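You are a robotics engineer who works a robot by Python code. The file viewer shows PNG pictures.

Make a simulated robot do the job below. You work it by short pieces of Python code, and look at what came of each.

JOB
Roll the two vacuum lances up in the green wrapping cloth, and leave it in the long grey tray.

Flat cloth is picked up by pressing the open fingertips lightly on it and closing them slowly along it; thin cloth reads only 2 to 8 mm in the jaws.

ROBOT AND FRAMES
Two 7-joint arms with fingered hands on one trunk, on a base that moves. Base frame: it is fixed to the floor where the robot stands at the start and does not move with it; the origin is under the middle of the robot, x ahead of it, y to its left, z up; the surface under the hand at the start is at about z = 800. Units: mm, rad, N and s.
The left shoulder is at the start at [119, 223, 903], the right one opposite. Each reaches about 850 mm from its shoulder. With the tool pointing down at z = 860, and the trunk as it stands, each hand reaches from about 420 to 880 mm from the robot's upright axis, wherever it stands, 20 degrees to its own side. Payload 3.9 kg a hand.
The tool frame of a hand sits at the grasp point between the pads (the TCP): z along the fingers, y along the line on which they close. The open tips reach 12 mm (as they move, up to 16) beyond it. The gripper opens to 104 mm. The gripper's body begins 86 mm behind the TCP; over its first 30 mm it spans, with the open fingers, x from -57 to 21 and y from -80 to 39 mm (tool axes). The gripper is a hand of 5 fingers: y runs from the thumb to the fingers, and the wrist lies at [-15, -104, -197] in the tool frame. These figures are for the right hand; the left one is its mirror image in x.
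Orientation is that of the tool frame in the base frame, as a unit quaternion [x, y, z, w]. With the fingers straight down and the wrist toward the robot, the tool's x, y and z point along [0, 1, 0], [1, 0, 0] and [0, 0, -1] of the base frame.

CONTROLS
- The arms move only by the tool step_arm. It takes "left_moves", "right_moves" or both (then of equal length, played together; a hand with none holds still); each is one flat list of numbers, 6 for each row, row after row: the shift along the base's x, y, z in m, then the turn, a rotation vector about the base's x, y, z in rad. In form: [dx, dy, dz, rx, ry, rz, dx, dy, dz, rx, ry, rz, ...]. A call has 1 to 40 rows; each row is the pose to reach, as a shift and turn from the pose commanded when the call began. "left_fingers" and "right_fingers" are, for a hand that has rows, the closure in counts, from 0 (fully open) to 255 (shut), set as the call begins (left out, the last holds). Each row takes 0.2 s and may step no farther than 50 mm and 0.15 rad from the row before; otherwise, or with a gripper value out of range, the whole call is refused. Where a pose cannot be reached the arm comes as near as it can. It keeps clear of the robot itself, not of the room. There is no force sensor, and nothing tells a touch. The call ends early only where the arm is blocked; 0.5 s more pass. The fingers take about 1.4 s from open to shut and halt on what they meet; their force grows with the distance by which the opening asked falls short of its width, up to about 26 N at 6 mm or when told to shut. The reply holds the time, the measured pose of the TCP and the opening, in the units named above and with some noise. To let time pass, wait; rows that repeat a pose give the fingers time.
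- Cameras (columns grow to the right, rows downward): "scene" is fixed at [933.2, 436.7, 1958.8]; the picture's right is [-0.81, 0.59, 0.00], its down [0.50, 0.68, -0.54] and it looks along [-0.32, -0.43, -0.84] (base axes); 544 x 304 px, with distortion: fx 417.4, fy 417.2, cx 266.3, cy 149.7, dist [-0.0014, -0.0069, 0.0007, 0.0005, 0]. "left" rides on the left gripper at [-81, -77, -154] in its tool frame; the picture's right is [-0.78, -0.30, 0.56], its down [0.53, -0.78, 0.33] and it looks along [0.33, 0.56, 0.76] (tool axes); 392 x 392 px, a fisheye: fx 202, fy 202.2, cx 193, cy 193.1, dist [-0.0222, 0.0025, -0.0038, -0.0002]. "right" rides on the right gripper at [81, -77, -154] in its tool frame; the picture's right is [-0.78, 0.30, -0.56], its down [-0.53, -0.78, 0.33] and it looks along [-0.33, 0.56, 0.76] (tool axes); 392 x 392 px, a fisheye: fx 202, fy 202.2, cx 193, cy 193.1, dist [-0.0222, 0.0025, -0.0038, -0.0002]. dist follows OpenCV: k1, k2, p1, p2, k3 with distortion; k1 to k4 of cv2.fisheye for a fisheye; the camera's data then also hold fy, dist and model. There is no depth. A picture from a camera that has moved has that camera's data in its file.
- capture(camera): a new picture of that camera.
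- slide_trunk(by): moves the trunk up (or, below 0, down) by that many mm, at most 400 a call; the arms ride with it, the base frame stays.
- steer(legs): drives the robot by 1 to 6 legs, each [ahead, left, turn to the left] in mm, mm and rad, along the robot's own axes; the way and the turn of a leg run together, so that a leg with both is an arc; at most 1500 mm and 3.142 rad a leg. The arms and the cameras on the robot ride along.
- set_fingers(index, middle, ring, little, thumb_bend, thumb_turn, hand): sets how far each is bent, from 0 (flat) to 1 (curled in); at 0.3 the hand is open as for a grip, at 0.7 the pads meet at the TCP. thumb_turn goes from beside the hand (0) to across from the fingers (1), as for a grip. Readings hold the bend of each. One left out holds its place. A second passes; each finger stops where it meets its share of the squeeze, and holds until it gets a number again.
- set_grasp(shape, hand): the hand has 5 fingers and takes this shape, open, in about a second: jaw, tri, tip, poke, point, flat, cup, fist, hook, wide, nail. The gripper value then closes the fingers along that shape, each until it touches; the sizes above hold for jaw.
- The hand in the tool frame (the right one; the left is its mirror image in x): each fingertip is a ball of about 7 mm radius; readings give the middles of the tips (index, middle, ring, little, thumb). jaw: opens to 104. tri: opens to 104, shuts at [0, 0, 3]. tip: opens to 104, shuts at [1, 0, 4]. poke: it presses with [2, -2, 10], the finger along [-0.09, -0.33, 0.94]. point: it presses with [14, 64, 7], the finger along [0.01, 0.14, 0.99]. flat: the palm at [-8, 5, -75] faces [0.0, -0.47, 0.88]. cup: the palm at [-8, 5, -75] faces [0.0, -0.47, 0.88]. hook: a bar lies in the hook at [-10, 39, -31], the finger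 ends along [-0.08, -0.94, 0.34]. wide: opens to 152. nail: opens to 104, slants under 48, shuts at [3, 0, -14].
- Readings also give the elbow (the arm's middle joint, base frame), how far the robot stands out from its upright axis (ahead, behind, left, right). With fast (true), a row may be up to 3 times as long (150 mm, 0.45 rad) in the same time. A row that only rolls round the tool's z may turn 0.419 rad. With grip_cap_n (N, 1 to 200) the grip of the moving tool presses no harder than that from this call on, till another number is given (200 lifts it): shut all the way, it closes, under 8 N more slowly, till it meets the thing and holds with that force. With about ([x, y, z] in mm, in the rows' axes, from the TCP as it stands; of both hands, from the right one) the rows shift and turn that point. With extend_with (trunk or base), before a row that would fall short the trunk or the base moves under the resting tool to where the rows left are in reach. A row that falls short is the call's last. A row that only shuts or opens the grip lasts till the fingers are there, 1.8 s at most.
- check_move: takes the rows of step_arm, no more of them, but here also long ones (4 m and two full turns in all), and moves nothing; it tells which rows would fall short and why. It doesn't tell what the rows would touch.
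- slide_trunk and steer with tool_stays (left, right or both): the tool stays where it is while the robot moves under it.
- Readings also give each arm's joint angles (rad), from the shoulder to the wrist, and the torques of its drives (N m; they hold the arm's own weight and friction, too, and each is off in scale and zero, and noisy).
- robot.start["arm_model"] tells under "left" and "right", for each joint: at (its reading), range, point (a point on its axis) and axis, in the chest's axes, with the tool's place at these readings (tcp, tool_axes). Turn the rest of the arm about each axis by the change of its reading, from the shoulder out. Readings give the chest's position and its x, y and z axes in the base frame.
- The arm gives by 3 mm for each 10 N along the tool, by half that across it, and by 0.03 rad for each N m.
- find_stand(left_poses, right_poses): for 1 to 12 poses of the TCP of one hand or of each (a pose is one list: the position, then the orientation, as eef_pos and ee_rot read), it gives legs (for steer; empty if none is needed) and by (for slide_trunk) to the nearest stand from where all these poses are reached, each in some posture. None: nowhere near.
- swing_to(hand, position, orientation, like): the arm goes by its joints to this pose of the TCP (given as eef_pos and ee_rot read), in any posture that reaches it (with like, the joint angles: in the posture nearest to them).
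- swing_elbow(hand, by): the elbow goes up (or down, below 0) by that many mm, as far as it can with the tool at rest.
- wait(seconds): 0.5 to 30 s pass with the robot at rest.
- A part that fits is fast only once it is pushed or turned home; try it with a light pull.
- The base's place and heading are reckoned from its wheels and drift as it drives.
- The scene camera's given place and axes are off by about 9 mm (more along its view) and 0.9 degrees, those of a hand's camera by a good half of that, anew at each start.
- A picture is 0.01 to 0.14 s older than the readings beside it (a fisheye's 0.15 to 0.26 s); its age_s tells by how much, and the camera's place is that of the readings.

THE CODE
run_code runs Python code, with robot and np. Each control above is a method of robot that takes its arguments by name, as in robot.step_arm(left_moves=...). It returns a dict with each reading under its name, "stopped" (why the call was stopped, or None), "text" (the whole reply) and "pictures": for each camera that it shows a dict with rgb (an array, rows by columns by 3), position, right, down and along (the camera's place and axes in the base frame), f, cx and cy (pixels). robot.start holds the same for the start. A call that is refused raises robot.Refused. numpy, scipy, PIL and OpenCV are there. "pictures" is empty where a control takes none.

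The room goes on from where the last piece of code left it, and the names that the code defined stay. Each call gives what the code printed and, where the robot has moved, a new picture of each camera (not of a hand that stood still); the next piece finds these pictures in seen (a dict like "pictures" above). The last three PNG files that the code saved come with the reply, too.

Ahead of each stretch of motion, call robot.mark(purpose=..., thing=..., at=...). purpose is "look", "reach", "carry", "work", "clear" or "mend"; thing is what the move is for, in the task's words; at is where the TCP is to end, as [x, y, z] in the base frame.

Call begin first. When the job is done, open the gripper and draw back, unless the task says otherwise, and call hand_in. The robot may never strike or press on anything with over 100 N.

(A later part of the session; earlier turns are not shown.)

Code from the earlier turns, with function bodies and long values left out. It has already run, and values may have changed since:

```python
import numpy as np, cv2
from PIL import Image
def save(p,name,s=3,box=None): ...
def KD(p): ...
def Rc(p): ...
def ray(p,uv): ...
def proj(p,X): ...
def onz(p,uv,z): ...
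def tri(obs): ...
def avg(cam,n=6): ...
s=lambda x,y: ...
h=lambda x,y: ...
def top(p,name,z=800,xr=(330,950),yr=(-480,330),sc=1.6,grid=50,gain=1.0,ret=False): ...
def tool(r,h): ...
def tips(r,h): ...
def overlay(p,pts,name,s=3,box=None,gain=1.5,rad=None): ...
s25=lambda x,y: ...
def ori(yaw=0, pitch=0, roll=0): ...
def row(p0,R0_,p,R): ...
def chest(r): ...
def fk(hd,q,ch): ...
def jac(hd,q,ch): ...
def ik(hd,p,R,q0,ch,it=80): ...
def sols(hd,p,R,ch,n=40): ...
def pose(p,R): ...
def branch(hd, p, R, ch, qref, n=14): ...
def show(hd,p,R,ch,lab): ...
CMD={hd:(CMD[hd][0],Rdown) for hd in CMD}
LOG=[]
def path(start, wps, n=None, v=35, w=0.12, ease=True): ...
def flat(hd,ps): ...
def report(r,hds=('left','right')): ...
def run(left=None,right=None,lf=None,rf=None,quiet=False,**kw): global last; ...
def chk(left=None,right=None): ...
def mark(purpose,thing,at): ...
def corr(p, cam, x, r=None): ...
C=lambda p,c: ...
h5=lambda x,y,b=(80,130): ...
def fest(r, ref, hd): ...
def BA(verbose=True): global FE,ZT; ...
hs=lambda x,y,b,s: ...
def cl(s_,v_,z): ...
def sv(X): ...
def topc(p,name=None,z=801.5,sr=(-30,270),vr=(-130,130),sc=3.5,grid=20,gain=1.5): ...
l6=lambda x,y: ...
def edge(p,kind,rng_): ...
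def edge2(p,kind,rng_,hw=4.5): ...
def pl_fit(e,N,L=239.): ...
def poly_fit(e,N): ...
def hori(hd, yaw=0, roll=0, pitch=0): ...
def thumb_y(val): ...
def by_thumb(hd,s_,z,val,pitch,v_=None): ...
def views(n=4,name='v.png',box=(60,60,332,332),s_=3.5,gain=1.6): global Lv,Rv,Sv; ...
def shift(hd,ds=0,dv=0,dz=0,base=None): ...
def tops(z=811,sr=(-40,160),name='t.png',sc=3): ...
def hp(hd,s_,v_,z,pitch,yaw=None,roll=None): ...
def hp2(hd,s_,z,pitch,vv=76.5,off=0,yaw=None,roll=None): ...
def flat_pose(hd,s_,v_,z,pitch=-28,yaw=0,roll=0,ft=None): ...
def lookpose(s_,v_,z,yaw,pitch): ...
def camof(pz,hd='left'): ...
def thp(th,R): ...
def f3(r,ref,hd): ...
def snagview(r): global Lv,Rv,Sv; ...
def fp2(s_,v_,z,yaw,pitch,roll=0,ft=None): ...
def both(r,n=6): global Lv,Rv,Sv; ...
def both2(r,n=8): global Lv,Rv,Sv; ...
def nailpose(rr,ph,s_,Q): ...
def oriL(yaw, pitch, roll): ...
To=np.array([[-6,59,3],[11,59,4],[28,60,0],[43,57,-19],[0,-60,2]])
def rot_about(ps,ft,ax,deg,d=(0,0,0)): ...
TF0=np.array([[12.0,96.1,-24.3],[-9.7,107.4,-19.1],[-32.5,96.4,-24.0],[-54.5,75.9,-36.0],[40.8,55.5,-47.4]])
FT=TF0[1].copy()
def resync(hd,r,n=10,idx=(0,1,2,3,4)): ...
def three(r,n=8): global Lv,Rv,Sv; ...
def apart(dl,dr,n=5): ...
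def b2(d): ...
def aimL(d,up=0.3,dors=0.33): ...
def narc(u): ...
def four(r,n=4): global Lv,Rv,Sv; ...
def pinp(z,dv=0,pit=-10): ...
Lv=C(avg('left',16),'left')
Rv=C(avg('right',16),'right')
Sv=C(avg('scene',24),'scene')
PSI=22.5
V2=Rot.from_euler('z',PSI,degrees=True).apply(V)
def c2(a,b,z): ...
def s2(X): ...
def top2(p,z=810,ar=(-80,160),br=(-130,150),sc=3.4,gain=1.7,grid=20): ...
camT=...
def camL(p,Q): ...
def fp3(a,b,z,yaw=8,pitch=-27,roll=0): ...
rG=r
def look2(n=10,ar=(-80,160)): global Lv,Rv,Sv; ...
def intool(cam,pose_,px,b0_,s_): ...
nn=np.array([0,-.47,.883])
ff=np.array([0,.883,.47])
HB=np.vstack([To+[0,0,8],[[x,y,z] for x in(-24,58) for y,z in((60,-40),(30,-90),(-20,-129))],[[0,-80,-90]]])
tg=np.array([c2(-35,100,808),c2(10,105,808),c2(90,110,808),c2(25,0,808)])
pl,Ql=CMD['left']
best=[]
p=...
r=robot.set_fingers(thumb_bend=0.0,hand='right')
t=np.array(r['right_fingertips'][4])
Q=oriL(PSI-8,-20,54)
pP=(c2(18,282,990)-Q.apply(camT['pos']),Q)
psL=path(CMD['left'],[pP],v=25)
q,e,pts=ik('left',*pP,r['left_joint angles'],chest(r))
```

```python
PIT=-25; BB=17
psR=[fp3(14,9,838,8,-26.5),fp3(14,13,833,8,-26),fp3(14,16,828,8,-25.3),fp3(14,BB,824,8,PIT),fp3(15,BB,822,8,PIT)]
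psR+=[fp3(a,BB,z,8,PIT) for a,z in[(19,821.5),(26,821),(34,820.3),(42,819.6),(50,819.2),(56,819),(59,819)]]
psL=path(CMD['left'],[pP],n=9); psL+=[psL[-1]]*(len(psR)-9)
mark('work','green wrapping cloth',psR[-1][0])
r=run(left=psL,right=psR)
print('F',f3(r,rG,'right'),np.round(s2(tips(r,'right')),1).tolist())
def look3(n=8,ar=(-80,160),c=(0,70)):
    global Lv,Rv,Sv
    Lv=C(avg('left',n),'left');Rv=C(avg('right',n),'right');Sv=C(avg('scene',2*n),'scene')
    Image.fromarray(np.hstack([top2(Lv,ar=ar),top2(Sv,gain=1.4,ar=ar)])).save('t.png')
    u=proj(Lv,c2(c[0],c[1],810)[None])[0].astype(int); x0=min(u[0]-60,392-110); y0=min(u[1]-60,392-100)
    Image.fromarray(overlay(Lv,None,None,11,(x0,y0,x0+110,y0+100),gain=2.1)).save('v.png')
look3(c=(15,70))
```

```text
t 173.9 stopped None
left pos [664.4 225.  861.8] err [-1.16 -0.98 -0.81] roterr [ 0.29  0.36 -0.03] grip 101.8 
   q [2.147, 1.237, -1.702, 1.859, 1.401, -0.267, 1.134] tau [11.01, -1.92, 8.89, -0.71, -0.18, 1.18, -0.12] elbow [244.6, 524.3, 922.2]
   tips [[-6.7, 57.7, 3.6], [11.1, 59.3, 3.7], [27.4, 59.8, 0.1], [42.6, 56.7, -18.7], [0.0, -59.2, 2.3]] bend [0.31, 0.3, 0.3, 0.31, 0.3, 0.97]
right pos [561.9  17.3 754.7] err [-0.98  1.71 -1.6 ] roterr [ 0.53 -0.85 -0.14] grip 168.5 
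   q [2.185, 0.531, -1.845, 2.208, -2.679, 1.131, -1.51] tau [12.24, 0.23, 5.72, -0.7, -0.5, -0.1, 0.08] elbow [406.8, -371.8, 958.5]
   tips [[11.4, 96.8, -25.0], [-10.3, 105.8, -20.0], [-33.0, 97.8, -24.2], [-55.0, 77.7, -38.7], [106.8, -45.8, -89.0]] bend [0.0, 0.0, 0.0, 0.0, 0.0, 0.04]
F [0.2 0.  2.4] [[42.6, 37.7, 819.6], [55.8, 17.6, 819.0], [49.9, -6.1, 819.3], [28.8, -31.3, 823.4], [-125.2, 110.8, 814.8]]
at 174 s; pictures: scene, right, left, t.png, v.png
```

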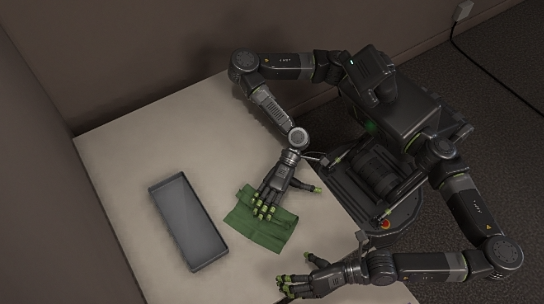

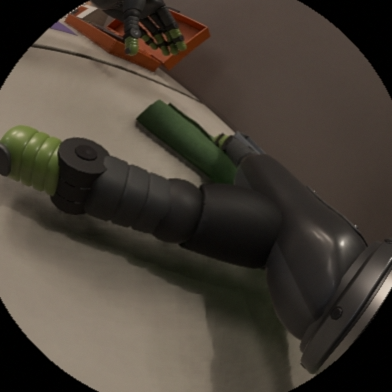

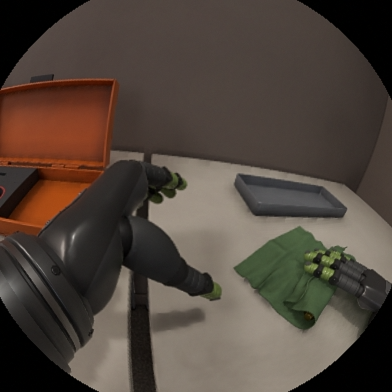

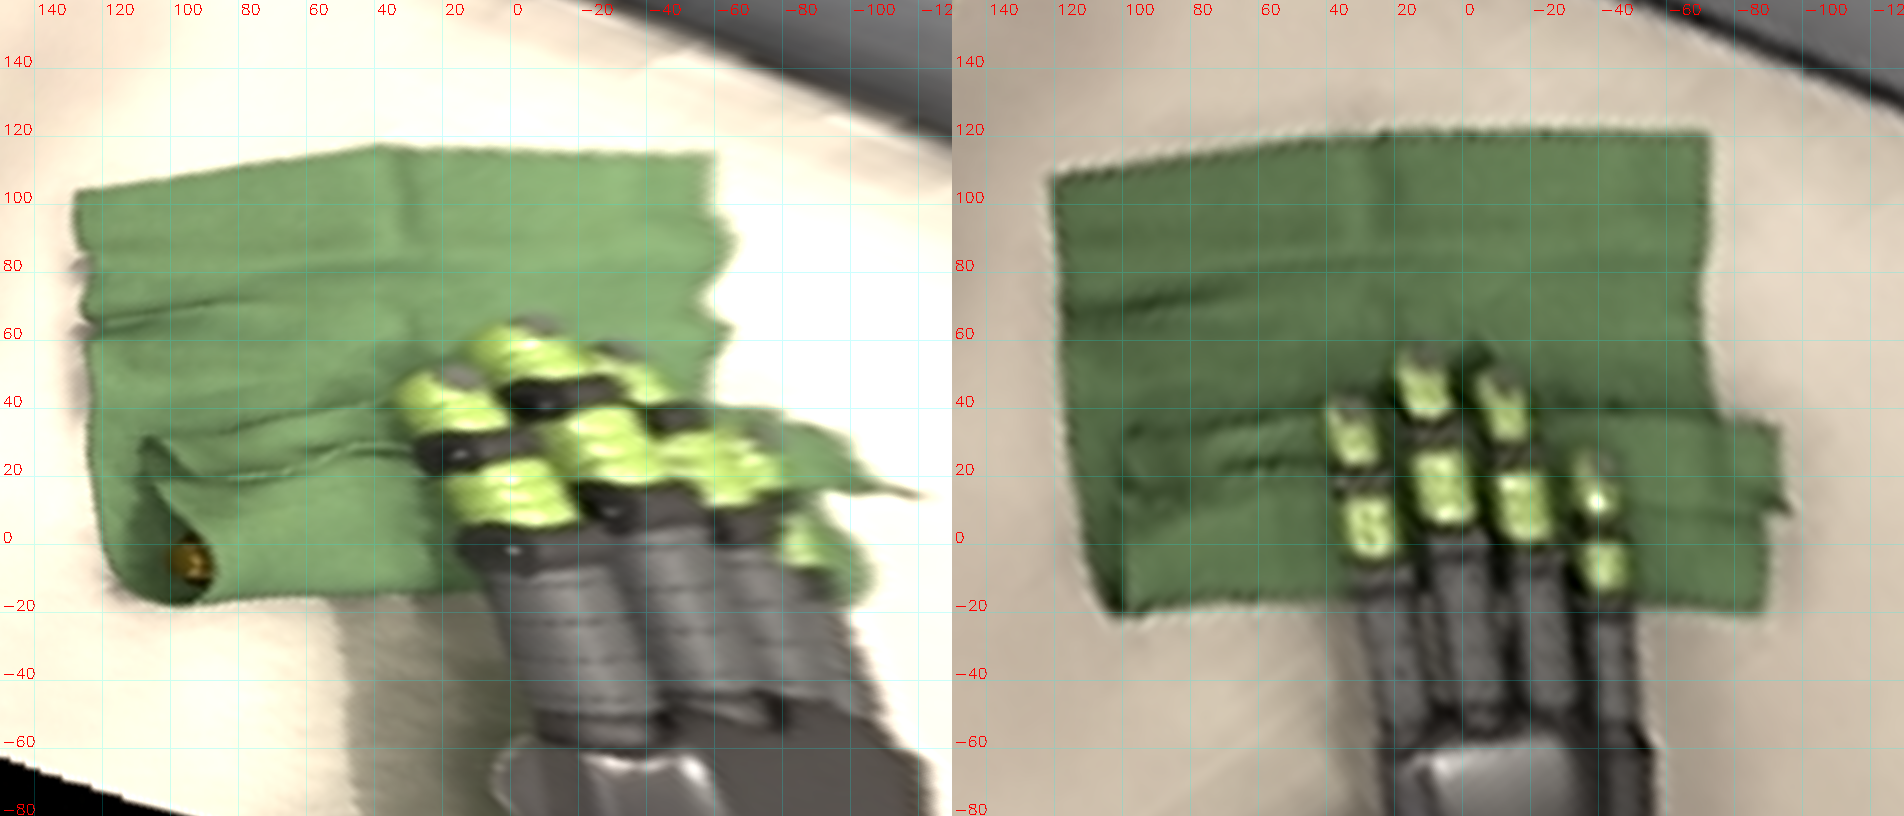

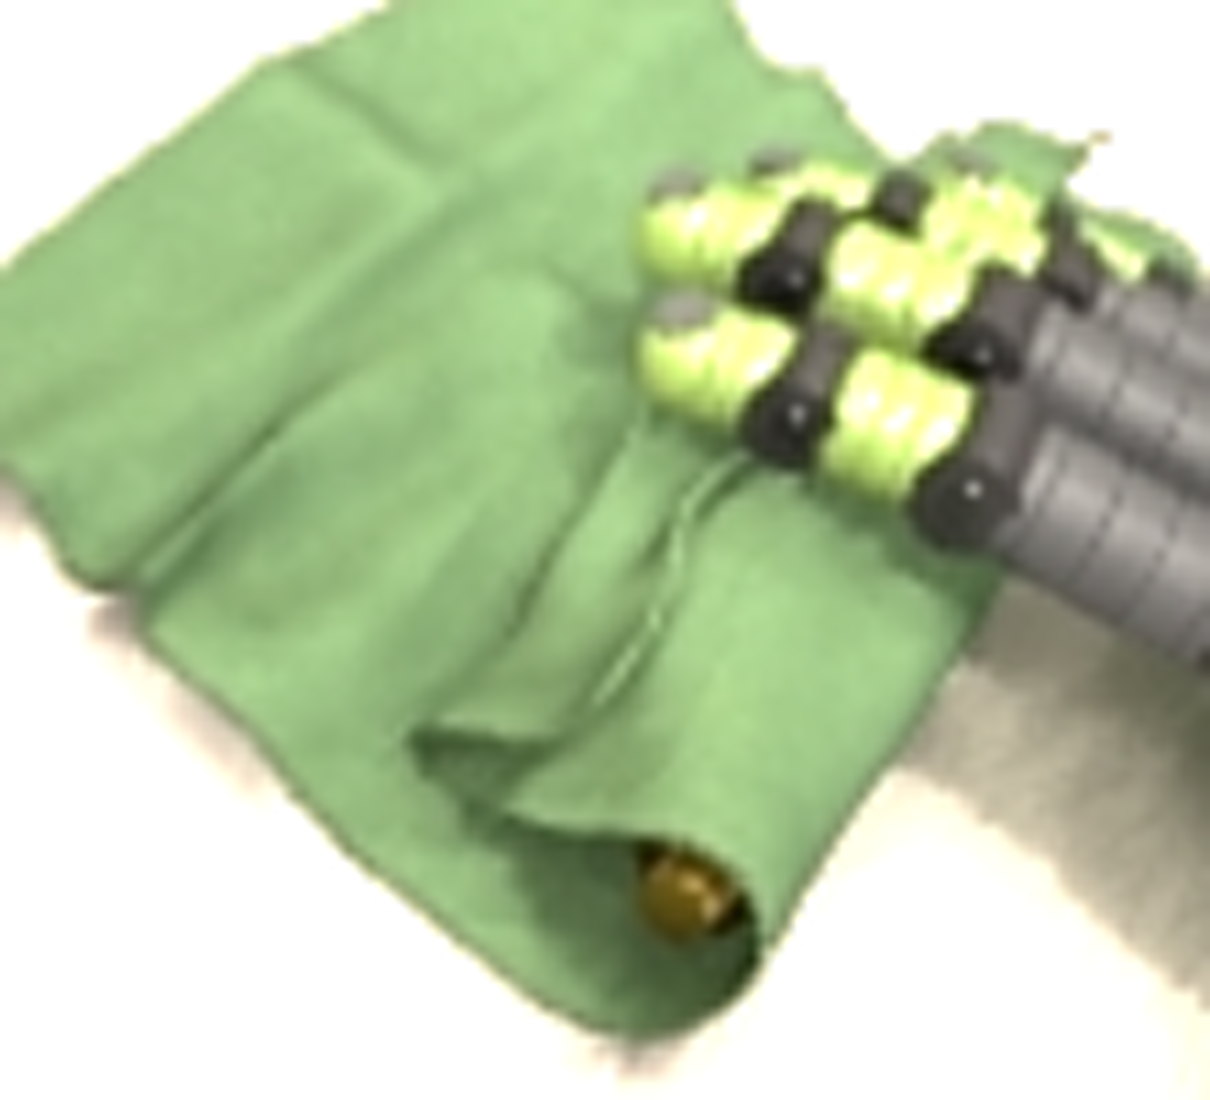

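```python
psR=[fp3(a,BB,z,8,p_,ro) for a,z,p_,ro in[(63,818.6,-24.9,.1),(70,817.8,-24.7,.3),(78,816.8,-24.4,.6),(86,815.8,-24.2,.8),(93,815,-24,1),(97,814.6,-24,1)]]
mark('work','green wrapping cloth',psR[-1][0])
r=run(right=psR)
print('F',f3(r,rG,'right'),np.round(s2(tips(r,'right')),1).tolist())
look3(c=(35,70))
```

```text
t 175.5 stopped None
right pos [597.3  29.5 752.4] err [-0.57  2.49 -1.23] roterr [ 0.66 -0.62 -0.19] grip 168.5 
   q [2.173, 0.49, -1.838, 2.059, -2.628, 1.021, -1.566] tau [13.43, 0.05, 6.35, -0.44, -0.64, -0.17, 0.06] elbow [410.5, -360.6, 958.8]
   tips [[11.4, 96.8, -25.0], [-10.3, 105.8, -20.0], [-33.0, 97.8, -24.2], [-55.0, 77.7, -38.7], [106.8, -45.8, -89.0]] bend [0.0, 0.0, 0.0, 0.0, 0.0, 0.04]
F [1.8 0.7 0.2] [[81.4, 37.9, 816.0], [94.6, 17.9, 814.8], [89.0, -5.8, 814.7], [68.1, -31.2, 819.0], [-87.0, 110.0, 816.2]]
at 176 s; pictures: scene, right, t.png, v.png
```

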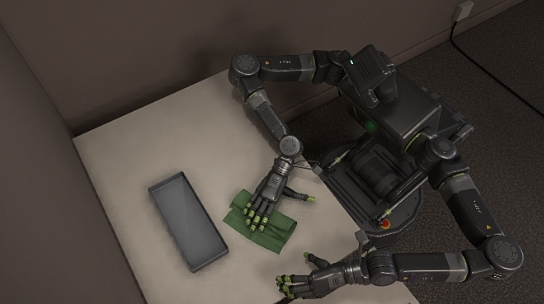

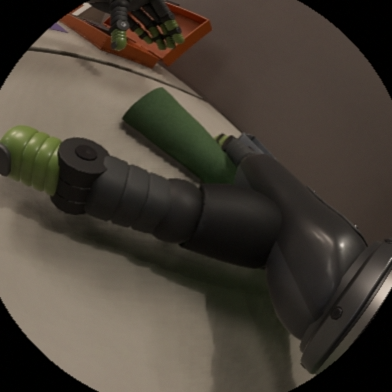

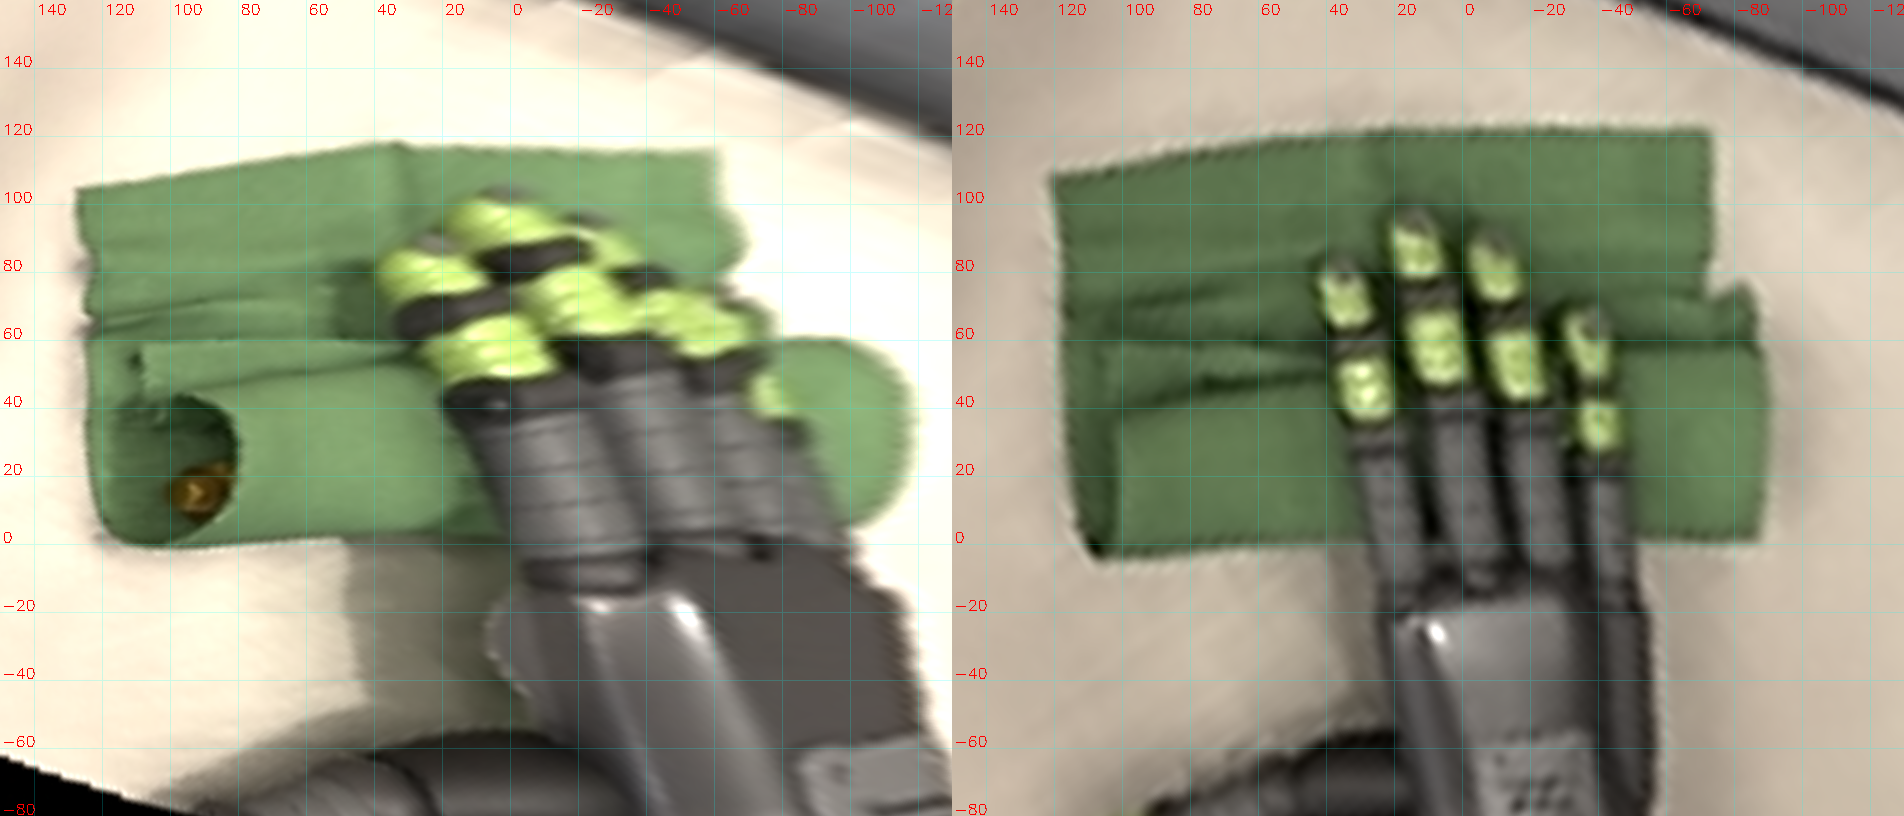

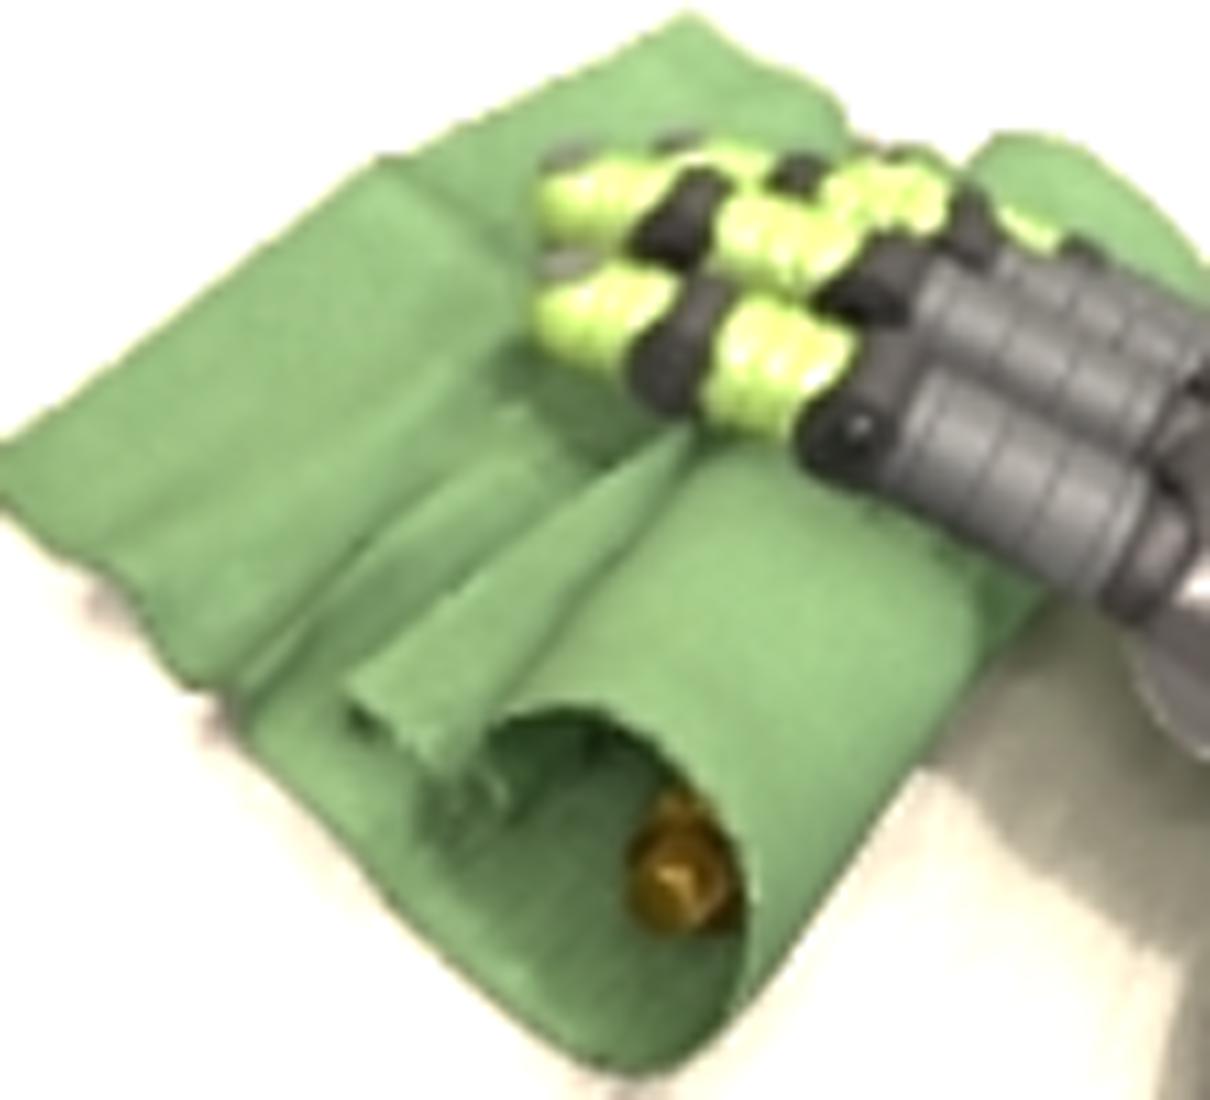

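```python
Sv=C(avg('scene',64),'scene'); Lv=C(avg('left',32),'left')
from scipy.ndimage import gaussian_filter
def enh(p,box,s,gain,amt=1.2,lo=0):
    im=p['rgb'].astype(np.float32)[box[1]:box[3],box[0]:box[2]]
    im=cv2.resize(im,None,fx=s,fy=s,interpolation=cv2.INTER_LANCZOS4)
    im=im+amt*(im-gaussian_filter(im,(s*.9,s*.9,0)))
    return np.clip((im-lo)*gain,0,255).astype(np.uint8)
Image.fromarray(enh(Sv,(218,183,302,258),16,2.6,1.0,15)).save('s.png')
u=proj(Lv,c2(45,30,810)[None])[0].astype(int); print(u)
Image.fromarray(enh(Lv,(u[0]-50,u[1]-45,u[0]+50,u[1]+50),13,2.8,0.8,20)).save('v.png')
```

```text
[305 268]
at 176 s; pictures: s.png, v.png
```

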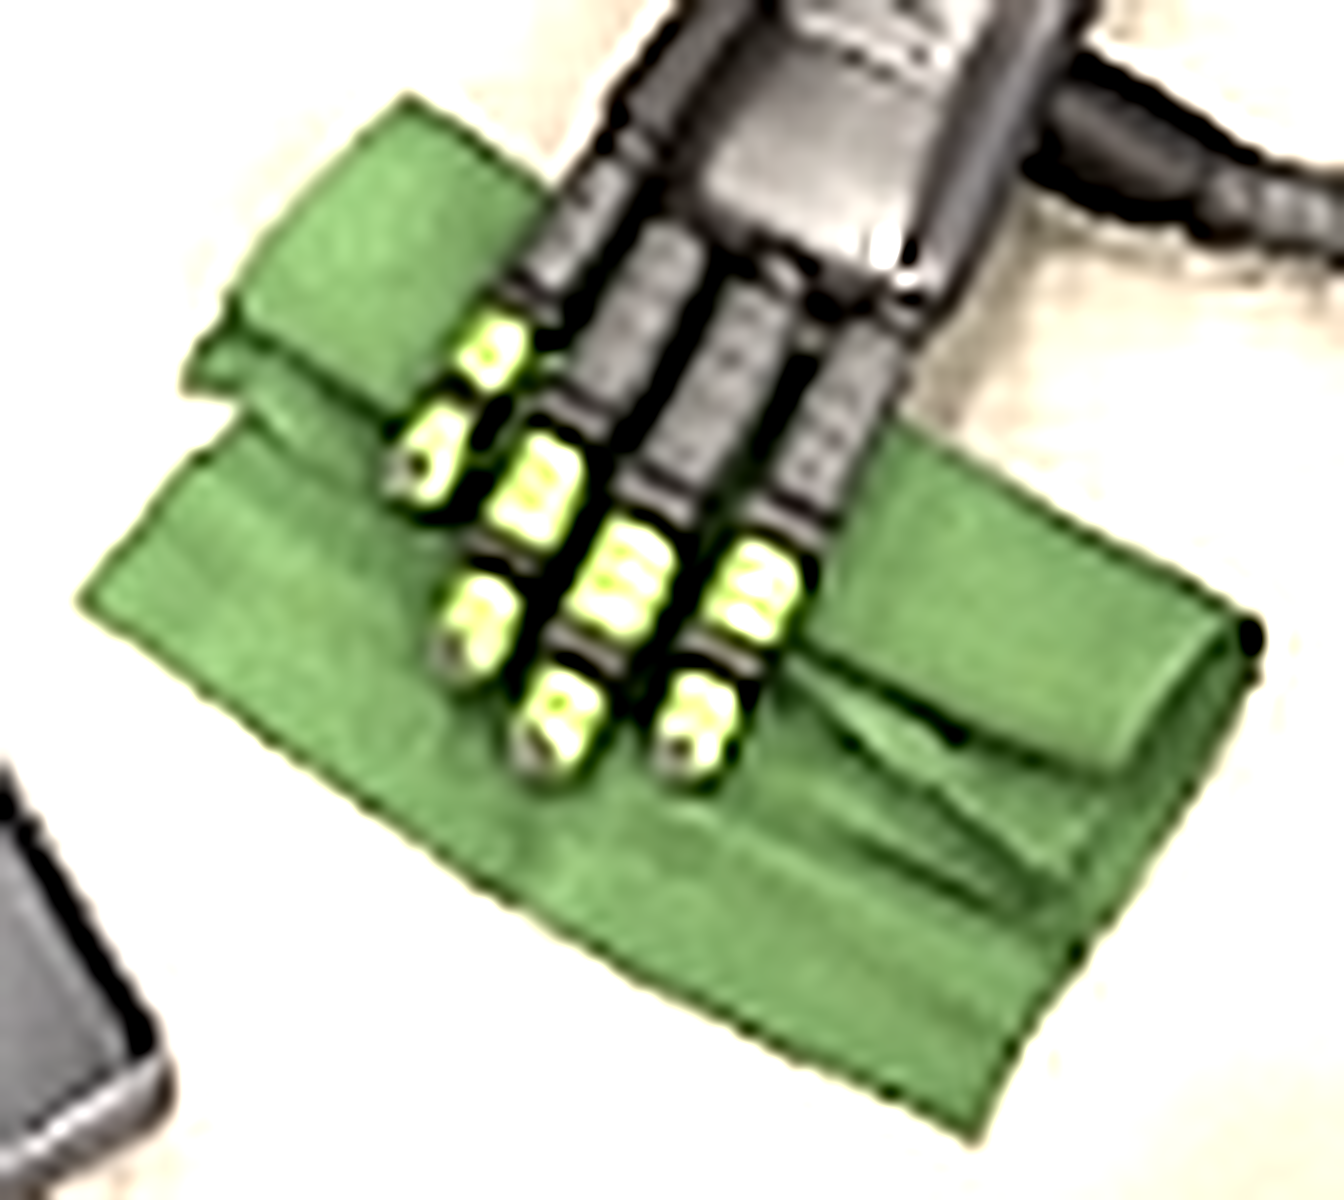

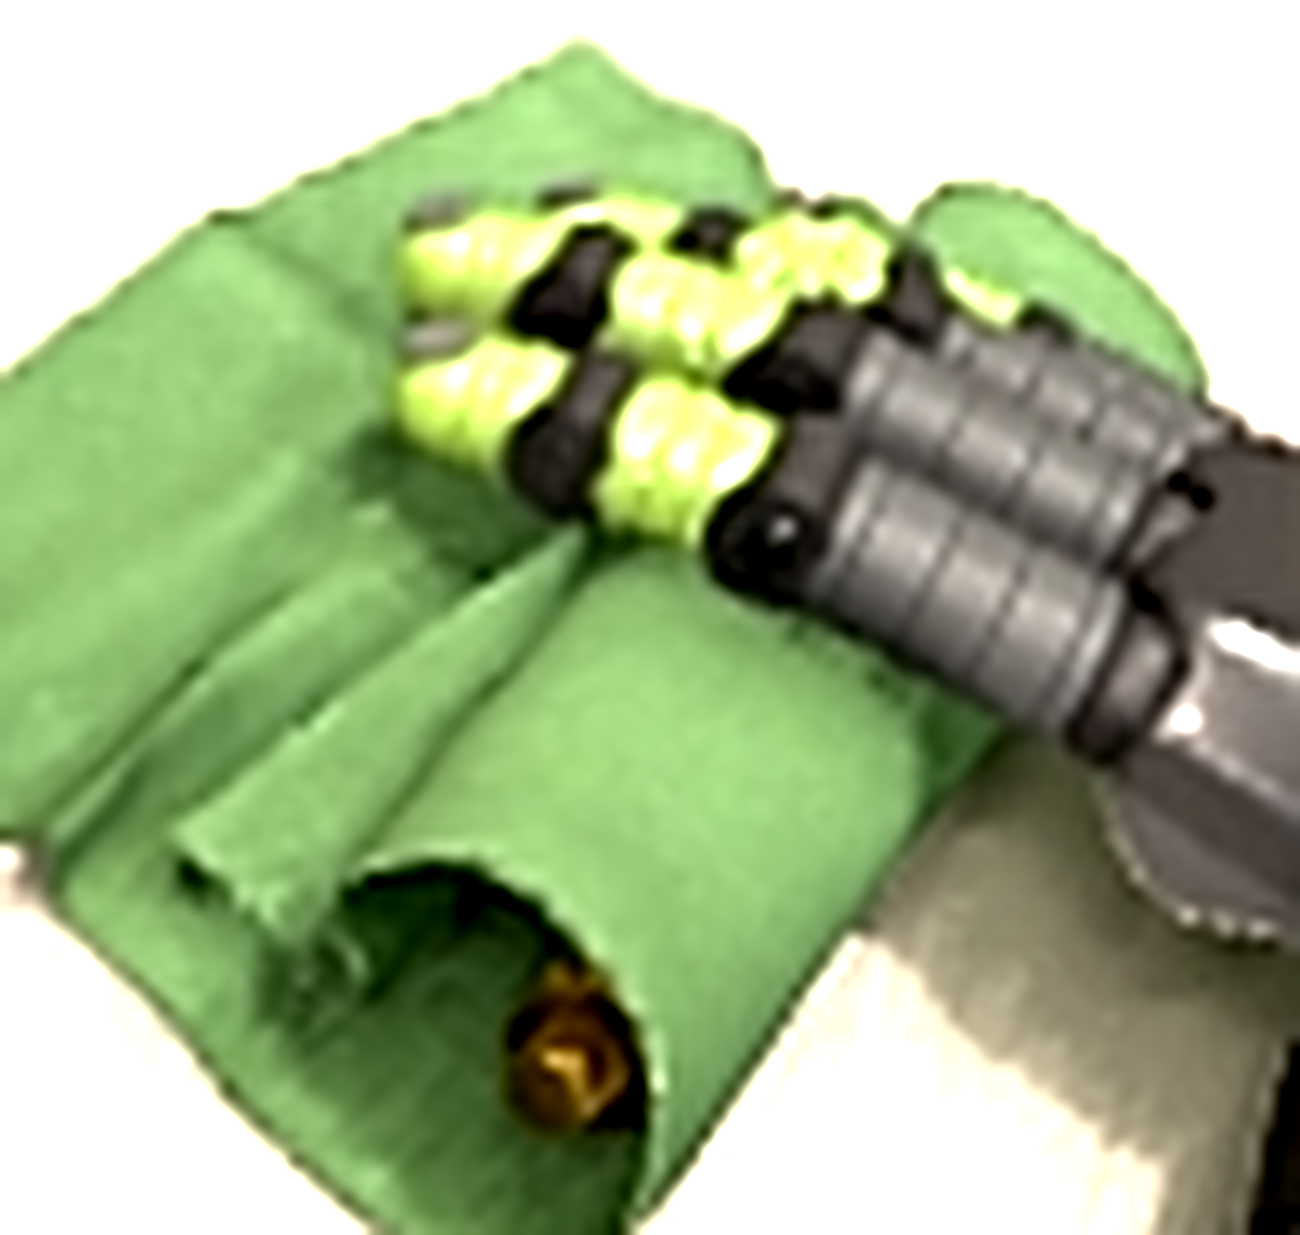

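```python
def cage(af,b,z,half,pitch=0,yaw=-6,roll=6):
    # left hand upright; af = place of the finger tips' middles along the rolling direction, b = of the middle finger
    Q=oriL(PSI+yaw,pitch,roll); f=np.array([11,half,4.])
    return (c2(af,b,z)-Q.apply(f),Q)
back=[fp3(a,BB,z,8,p_,ro) for a,z,p_,ro in[(94,815,-24,1),(87,815.7,-24.2,.8),(78,816.8,-24.4,.6),(69,817.8,-24.7,.3),(61,818.6,-24.9,.1),(56,819.5,-25,0),(55,825,-25,0)]]
psR=back+path(back[-1],[fp3(52,5,840,8,-24),fp3(36,-45,843,8,-22),fp3(30,-57,840,8,-22)],n=9)
pC=cage(58,13,848,39)
psL=[CMD['left']]*3+path(CMD['left'],[cage(110,130,862,39,-10,-6,35),cage(70,45,862,39,-2,-6,12),pC],n=len(psR)-3)
chk(left=psL,right=psR)
for k in(6,9,12,15):
    print(k,'R',np.round(s2(psR[k][0]+psR[k][1].apply(TF0[:4]))).astype(int).tolist(),'L',np.round(s2(psL[k][0]+psL[k][1].apply([[-6,39,4],[11,39,4],[28,39,0],[43,39,-15],[0,-40,3],[-81,-77,-154]]))).astype(int).tolist())
print(np.round([np.linalg.norm(psL[i+1][0]-psL[i][0]) for i in range(len(psL)-1)]),np.round([(psL[i+1][1]*psL[i][1].inv()).magnitude() for i in range(len(psL)-1)],2))
```

```text
every row is in reach
left fingertips at the last pose, as now bent (base frame): [[670.0, 28.0, 850.0], [667.0, 45.0, 848.0], [665.0, 61.0, 850.0], [657.0, 78.0, 867.0], [553.0, 11.0, 851.0]]
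right fingertips at the last pose, as now bent (base frame): [[622.0, -19.0, 841.0], [641.0, -35.0, 840.0], [643.0, -59.0, 840.0], [631.0, -89.0, 846.0], [439.0, -2.0, 847.0]]
6 R [[40, 37, 825], [55, 17, 825], [46, -7, 825], [26, -32, 827]] L [[124, 139, 874], [128, 151, 863], [132, 166, 855], [135, 187, 856], [49, 154, 852], [-21, 207, 1010]]
9 R [[36, 21, 841], [51, 1, 841], [42, -23, 841], [22, -48, 844]] L [[95, 92, 870], [97, 106, 862], [100, 123, 858], [101, 143, 864], [18, 106, 858], [-42, 115, 1028]]
12 R [[25, -14, 844], [40, -33, 843], [31, -58, 844], [11, -83, 847]] L [[70, 34, 866], [72, 51, 862], [74, 68, 862], [76, 86, 873], [-7, 49, 862], [-56, 11, 1032]]
15 R [[15, -37, 841], [30, -57, 840], [21, -81, 840], [1, -106, 844]] L [[56, -4, 850], [58, 13, 848], [60, 30, 850], [62, 47, 864], [-22, 10, 850], [-65, -49, 1015]]
[ 0.  0.  4. 12. 19. 20. 19. 19. 19. 20. 21. 22. 22. 16.  5.] [0.   0.   0.02 0.05 0.08 0.09 0.09 0.09 0.09 0.09 0.09 0.09 0.08 0.04 0.01]
at 176 s; pictures: scene
```

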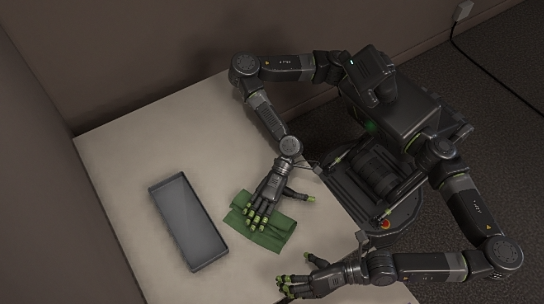

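```python
import inspect
look3(8, ar=(-60,200), c=(35,70))
Image.fromarray(np.hstack([cv2.resize(Lv['rgb'],None,fx=2,fy=2,interpolation=cv2.INTER_CUBIC),cv2.resize(Rv['rgb'],None,fx=2,fy=2,interpolation=cv2.INTER_CUBIC)]).clip(0,255).astype(np.uint8)).save('w.png')
for i,(l,r) in enumerate(zip(psL,psR)):
    print(i,np.round(s2(l[0]),1),np.round(l[0][2],1),'|',np.round(s2(r[0]+r[1].apply(FT)),1),np.round((r[0]+r[1].apply(FT))[2],1))
```

```text
0 [131.4 183.1 862.6] 862.6 | [ 94.  17. 815.] 815.0
1 [131.4 183.1 862.6] 862.6 | [ 87.   17.  815.7] 815.7
2 [131.4 183.1 862.6] 862.6 | [ 78.   17.  816.8] 816.8
3 [128.  181.1 862.7] 862.7 | [ 69.   17.  817.8] 817.8
4 [118.1 174.8 863. ] 863.0 | [ 61.   17.  818.6] 818.6
5 [102.7 163.9 863.4] 863.4 | [ 56.   17.  819.5] 819.5
6 [ 87.7 151.  863.9] 863.9 | [ 55.  17. 825.] 825.0
7 [ 75.2 136.5 864.4] 864.4 | [ 54.6  15.3 828.2] 828.2
8 [ 65.5 120.2 864.9] 864.9 | [ 53.3   9.8 836.8] 836.8
9 [ 56.8 102.9 865.5] 865.5 | [ 51.    1.4 840.8] 840.8
10 [ 48.4  84.7 866.1] 866.1 | [ 47.8  -9.1 842.3] 842.3
11 [ 40.3  65.4 866.6] 866.6 | [ 44.  -21.1 843.2] 843.2
12 [ 32.2  45.1 866.8] 866.8 | [ 40.  -33.5 843.4] 843.4
13 [ 24.6  24.8 862.8] 862.8 | [ 35.9 -45.2 843. ] 843.0
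14 [ 19.7  11.2 855.5] 855.5 | [ 31.6 -54.1 841. ] 841.0
15 [ 18.1   6.6 853.1] 853.1 | [ 30. -57. 840.] 840.0
at 176 s; pictures: t.png, v.png, w.png
```

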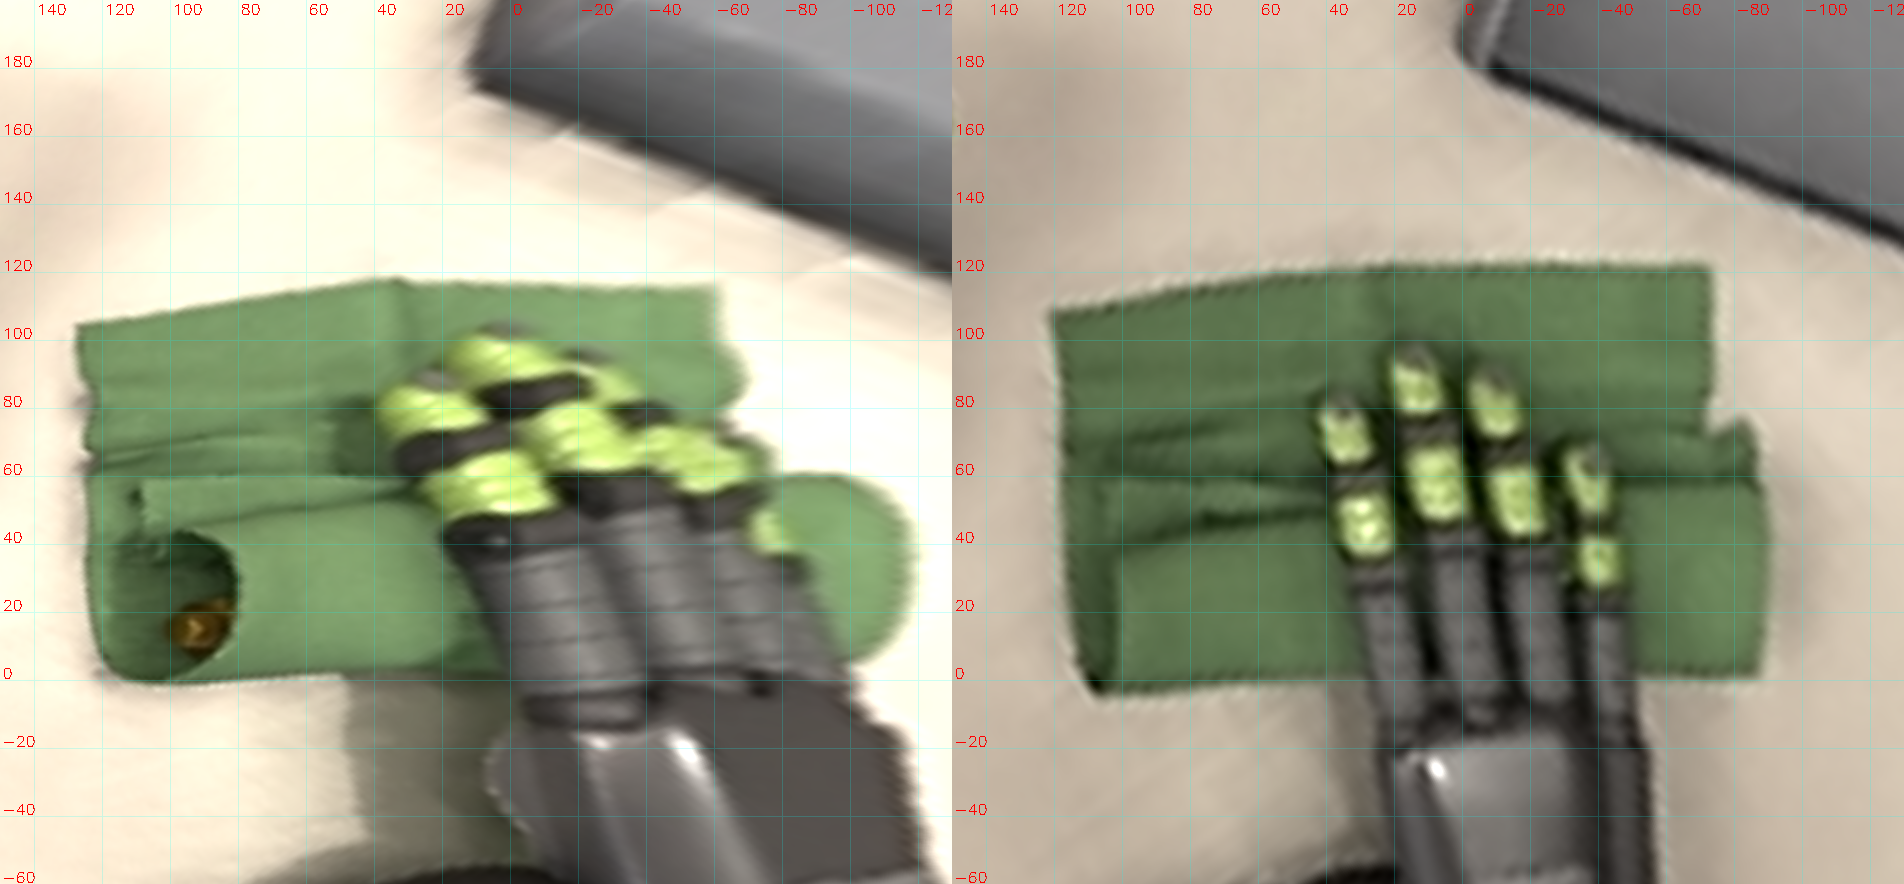

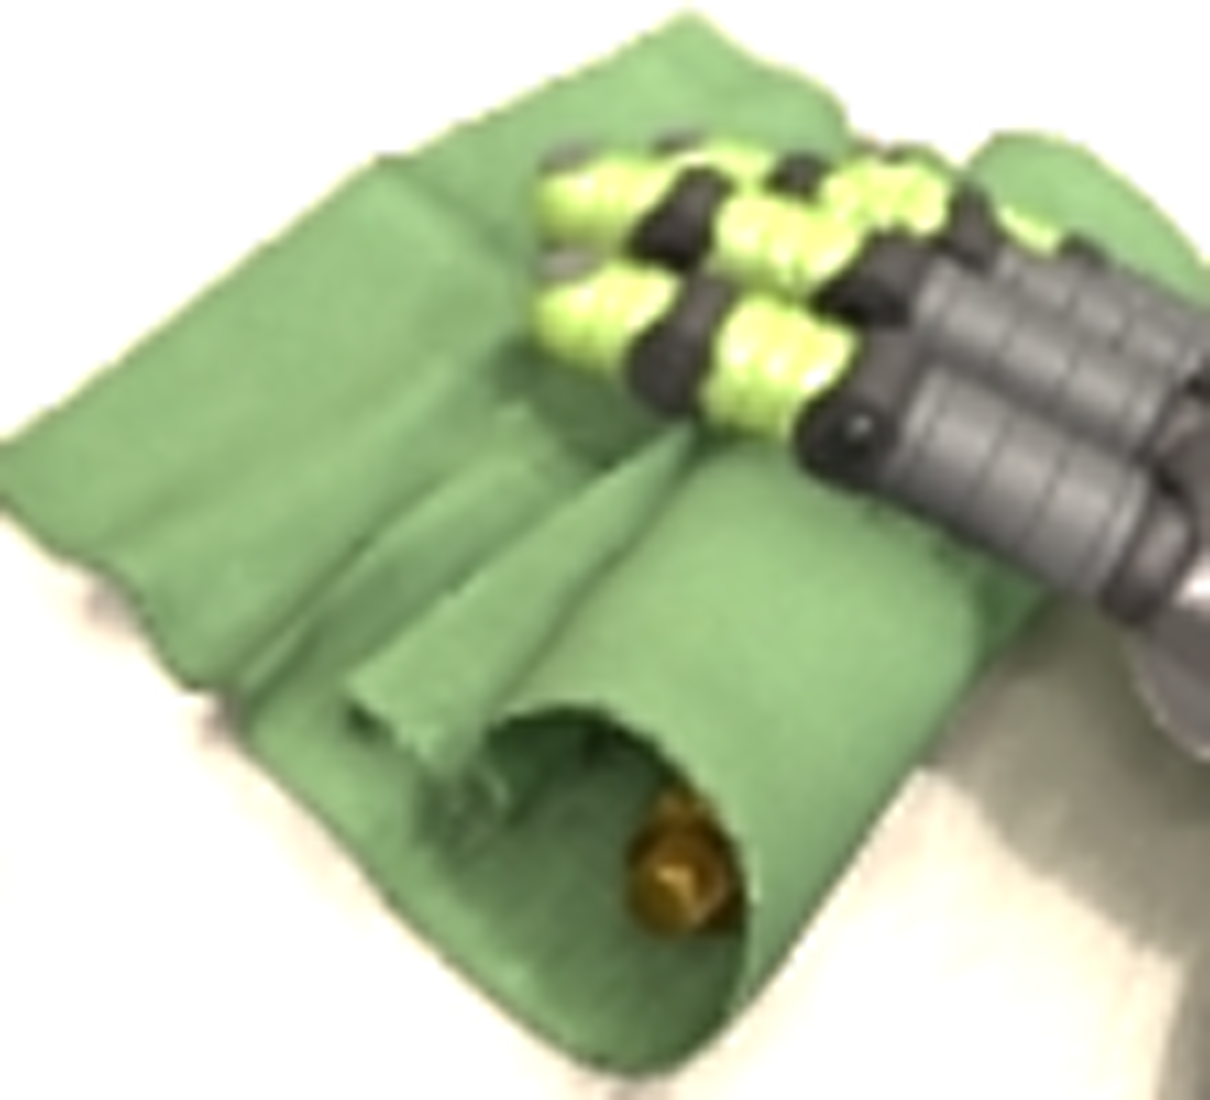

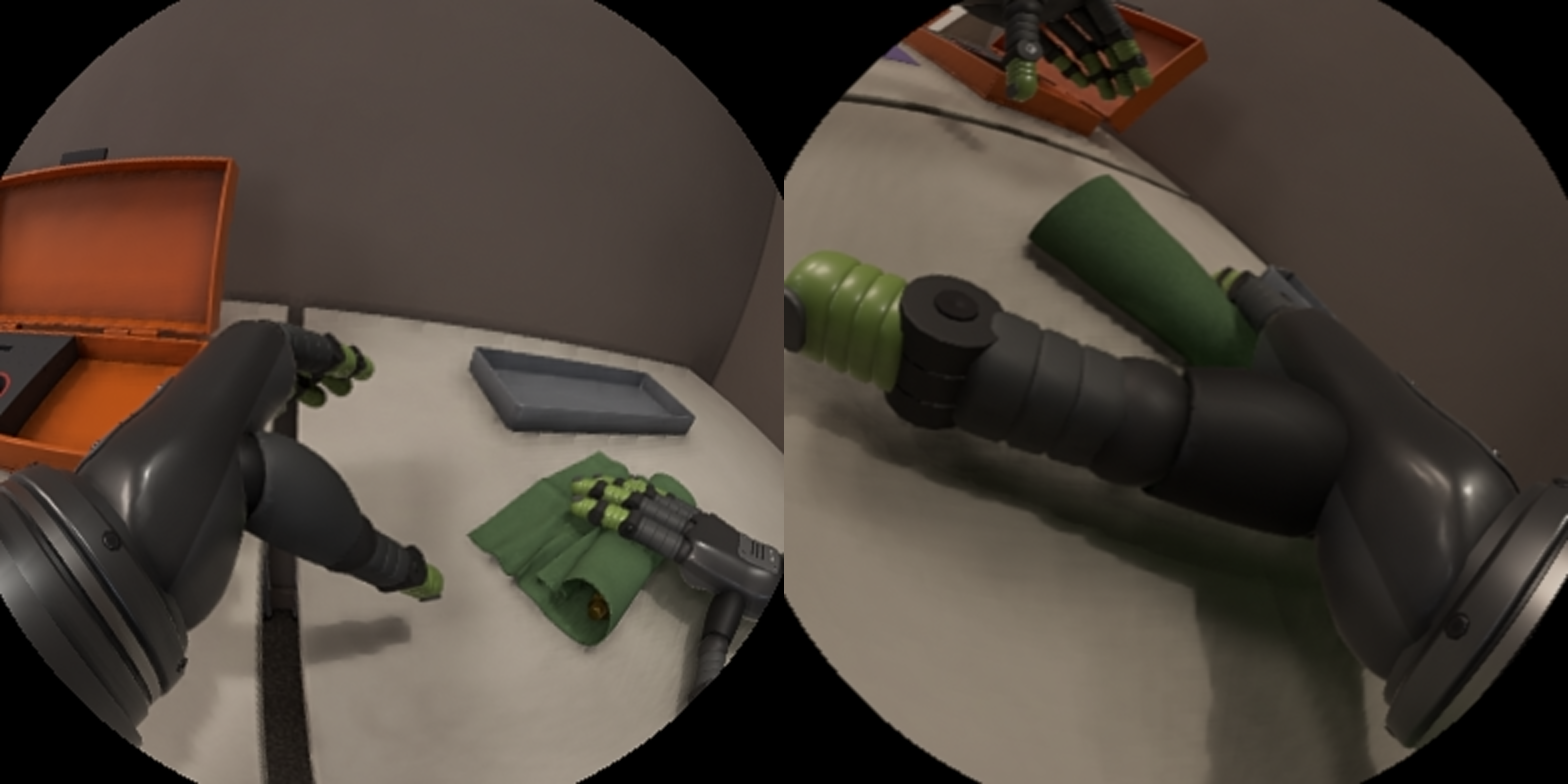

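```python
print(len(LOG))
for i,r in enumerate(LOG[-14:]):
    ks=[k for k in r if 'time' in k]
    print(len(LOG)-14+i,[r[k] for k in ks],list(r['pictures'].keys()),np.round(s2(np.array(r['right_fingertips'][1],float)),1),np.round(s2(np.array(r['left_fingertips'][4],float)),1))
```

```text
71
57 [] [] [-549.3  279.   -23.3] [-592.6  113.7   -0.1]
58 [] [] [-552.5  269.4  -11.8] [-590.5  114.7    1.3]
59 [] [] [-549.8  276.1  -19.6] [-590.   113.8    2.5]
60 [] [] [-546.4  276.   -21.2] [-591.4  117.4    2. ]
61 [] [] [-544.3  276.2  -21.7] [-594.   116.5    2.9]
62 [] [] [-549.1  275.4  -19.2] [-589.5  114.7    1. ]
63 [] [] [-549.1  275.4  -19.2] [-589.2  115.8    2.6]
64 [] [] [-549.1  275.4  -19.2] [-589.2  115.8    2.6]
65 [] [] [-549.3  277.9  -20.5] [-589.7  114.9    1.9]
66 [] [] [-548.8  275.4  -20. ] [-589.4  114.9    2.4]
67 [] [] [-548.8  275.4  -20. ] [-589.4  114.9    2.4]
68 [] [] [-548.8  275.4  -20. ] [-589.4  114.9    2.4]
69 [] [] [-548.8  275.4  -20. ] [-589.5  115.2    2.3]
70 [] [] [-548.8  275.4  -20. ] [-589.5  115.2    2.3]
at 176 s; pictures: none, as the robot has not moved
```

```python
print(list(LOG[-1].keys()))
for i,r in enumerate(LOG[-10:]):
    T=np.array(r['right_fingertips'],float); 
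    print(len(LOG)-10+i,r.get('t',None),r['text'][:60].replace('\n',' '),list(r['pictures'].keys()))
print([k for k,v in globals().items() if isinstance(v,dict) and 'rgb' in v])
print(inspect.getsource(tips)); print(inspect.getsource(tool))
```

```text
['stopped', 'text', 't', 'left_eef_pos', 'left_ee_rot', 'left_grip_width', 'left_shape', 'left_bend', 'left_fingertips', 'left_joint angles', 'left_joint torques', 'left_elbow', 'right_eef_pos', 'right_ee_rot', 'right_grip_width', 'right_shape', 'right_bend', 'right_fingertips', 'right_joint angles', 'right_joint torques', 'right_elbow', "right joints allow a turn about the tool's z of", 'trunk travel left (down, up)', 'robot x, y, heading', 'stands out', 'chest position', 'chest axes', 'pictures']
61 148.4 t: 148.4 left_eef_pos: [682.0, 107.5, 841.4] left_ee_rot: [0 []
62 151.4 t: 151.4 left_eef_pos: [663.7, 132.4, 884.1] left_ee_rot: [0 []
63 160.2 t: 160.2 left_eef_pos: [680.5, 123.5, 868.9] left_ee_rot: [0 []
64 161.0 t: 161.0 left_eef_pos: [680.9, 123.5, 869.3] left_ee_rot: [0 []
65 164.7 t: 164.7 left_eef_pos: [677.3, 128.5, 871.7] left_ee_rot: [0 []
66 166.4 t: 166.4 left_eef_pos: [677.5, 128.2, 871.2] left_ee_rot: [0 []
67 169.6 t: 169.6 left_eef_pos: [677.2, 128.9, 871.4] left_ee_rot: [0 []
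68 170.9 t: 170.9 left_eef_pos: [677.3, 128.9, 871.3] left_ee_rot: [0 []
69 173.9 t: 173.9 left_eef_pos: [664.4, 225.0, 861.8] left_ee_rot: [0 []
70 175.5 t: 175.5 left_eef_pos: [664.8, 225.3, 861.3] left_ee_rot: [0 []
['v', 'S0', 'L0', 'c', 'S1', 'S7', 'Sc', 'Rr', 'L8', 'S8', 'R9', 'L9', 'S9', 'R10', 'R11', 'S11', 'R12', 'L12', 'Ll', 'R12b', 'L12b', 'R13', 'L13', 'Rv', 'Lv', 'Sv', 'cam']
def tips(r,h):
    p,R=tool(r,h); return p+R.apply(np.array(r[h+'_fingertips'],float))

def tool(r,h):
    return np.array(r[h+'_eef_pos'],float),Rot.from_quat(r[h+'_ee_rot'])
at 176 s; pictures: none, as the robot has not moved
```

```python
mark('mend','green wrapping cloth',psR[5][0])
r=run(right=psR[:6])
print(f3(r,rG,'right'))
look3(8, ar=(-60,160), c=(20,70))
```

```text
t 177.2 stopped None
right pos [561.1  14.5 756.2] err [ 1.08 -0.17 -0.6 ] roterr [ 0.71 -0.57 -0.08] grip 168.6 
   q [2.18, 0.534, -1.841, 2.213, -2.676, 1.131, -1.508] tau [13.45, -0.92, 6.58, -0.19, -0.83, 0.03, 0.01] elbow [405.1, -371.4, 956.8]
   tips [[11.4, 96.8, -25.0], [-10.3, 105.8, -20.0], [-33.0, 97.8, -24.2], [-55.6, 77.6, -39.3], [106.8, -45.8, -89.0]] bend [0.0, 0.0, 0.0, 0.0, 0.0, 0.04]
[ 1.5  1.5 -0.9]
at 177 s; pictures: scene, right, t.png, v.png
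```

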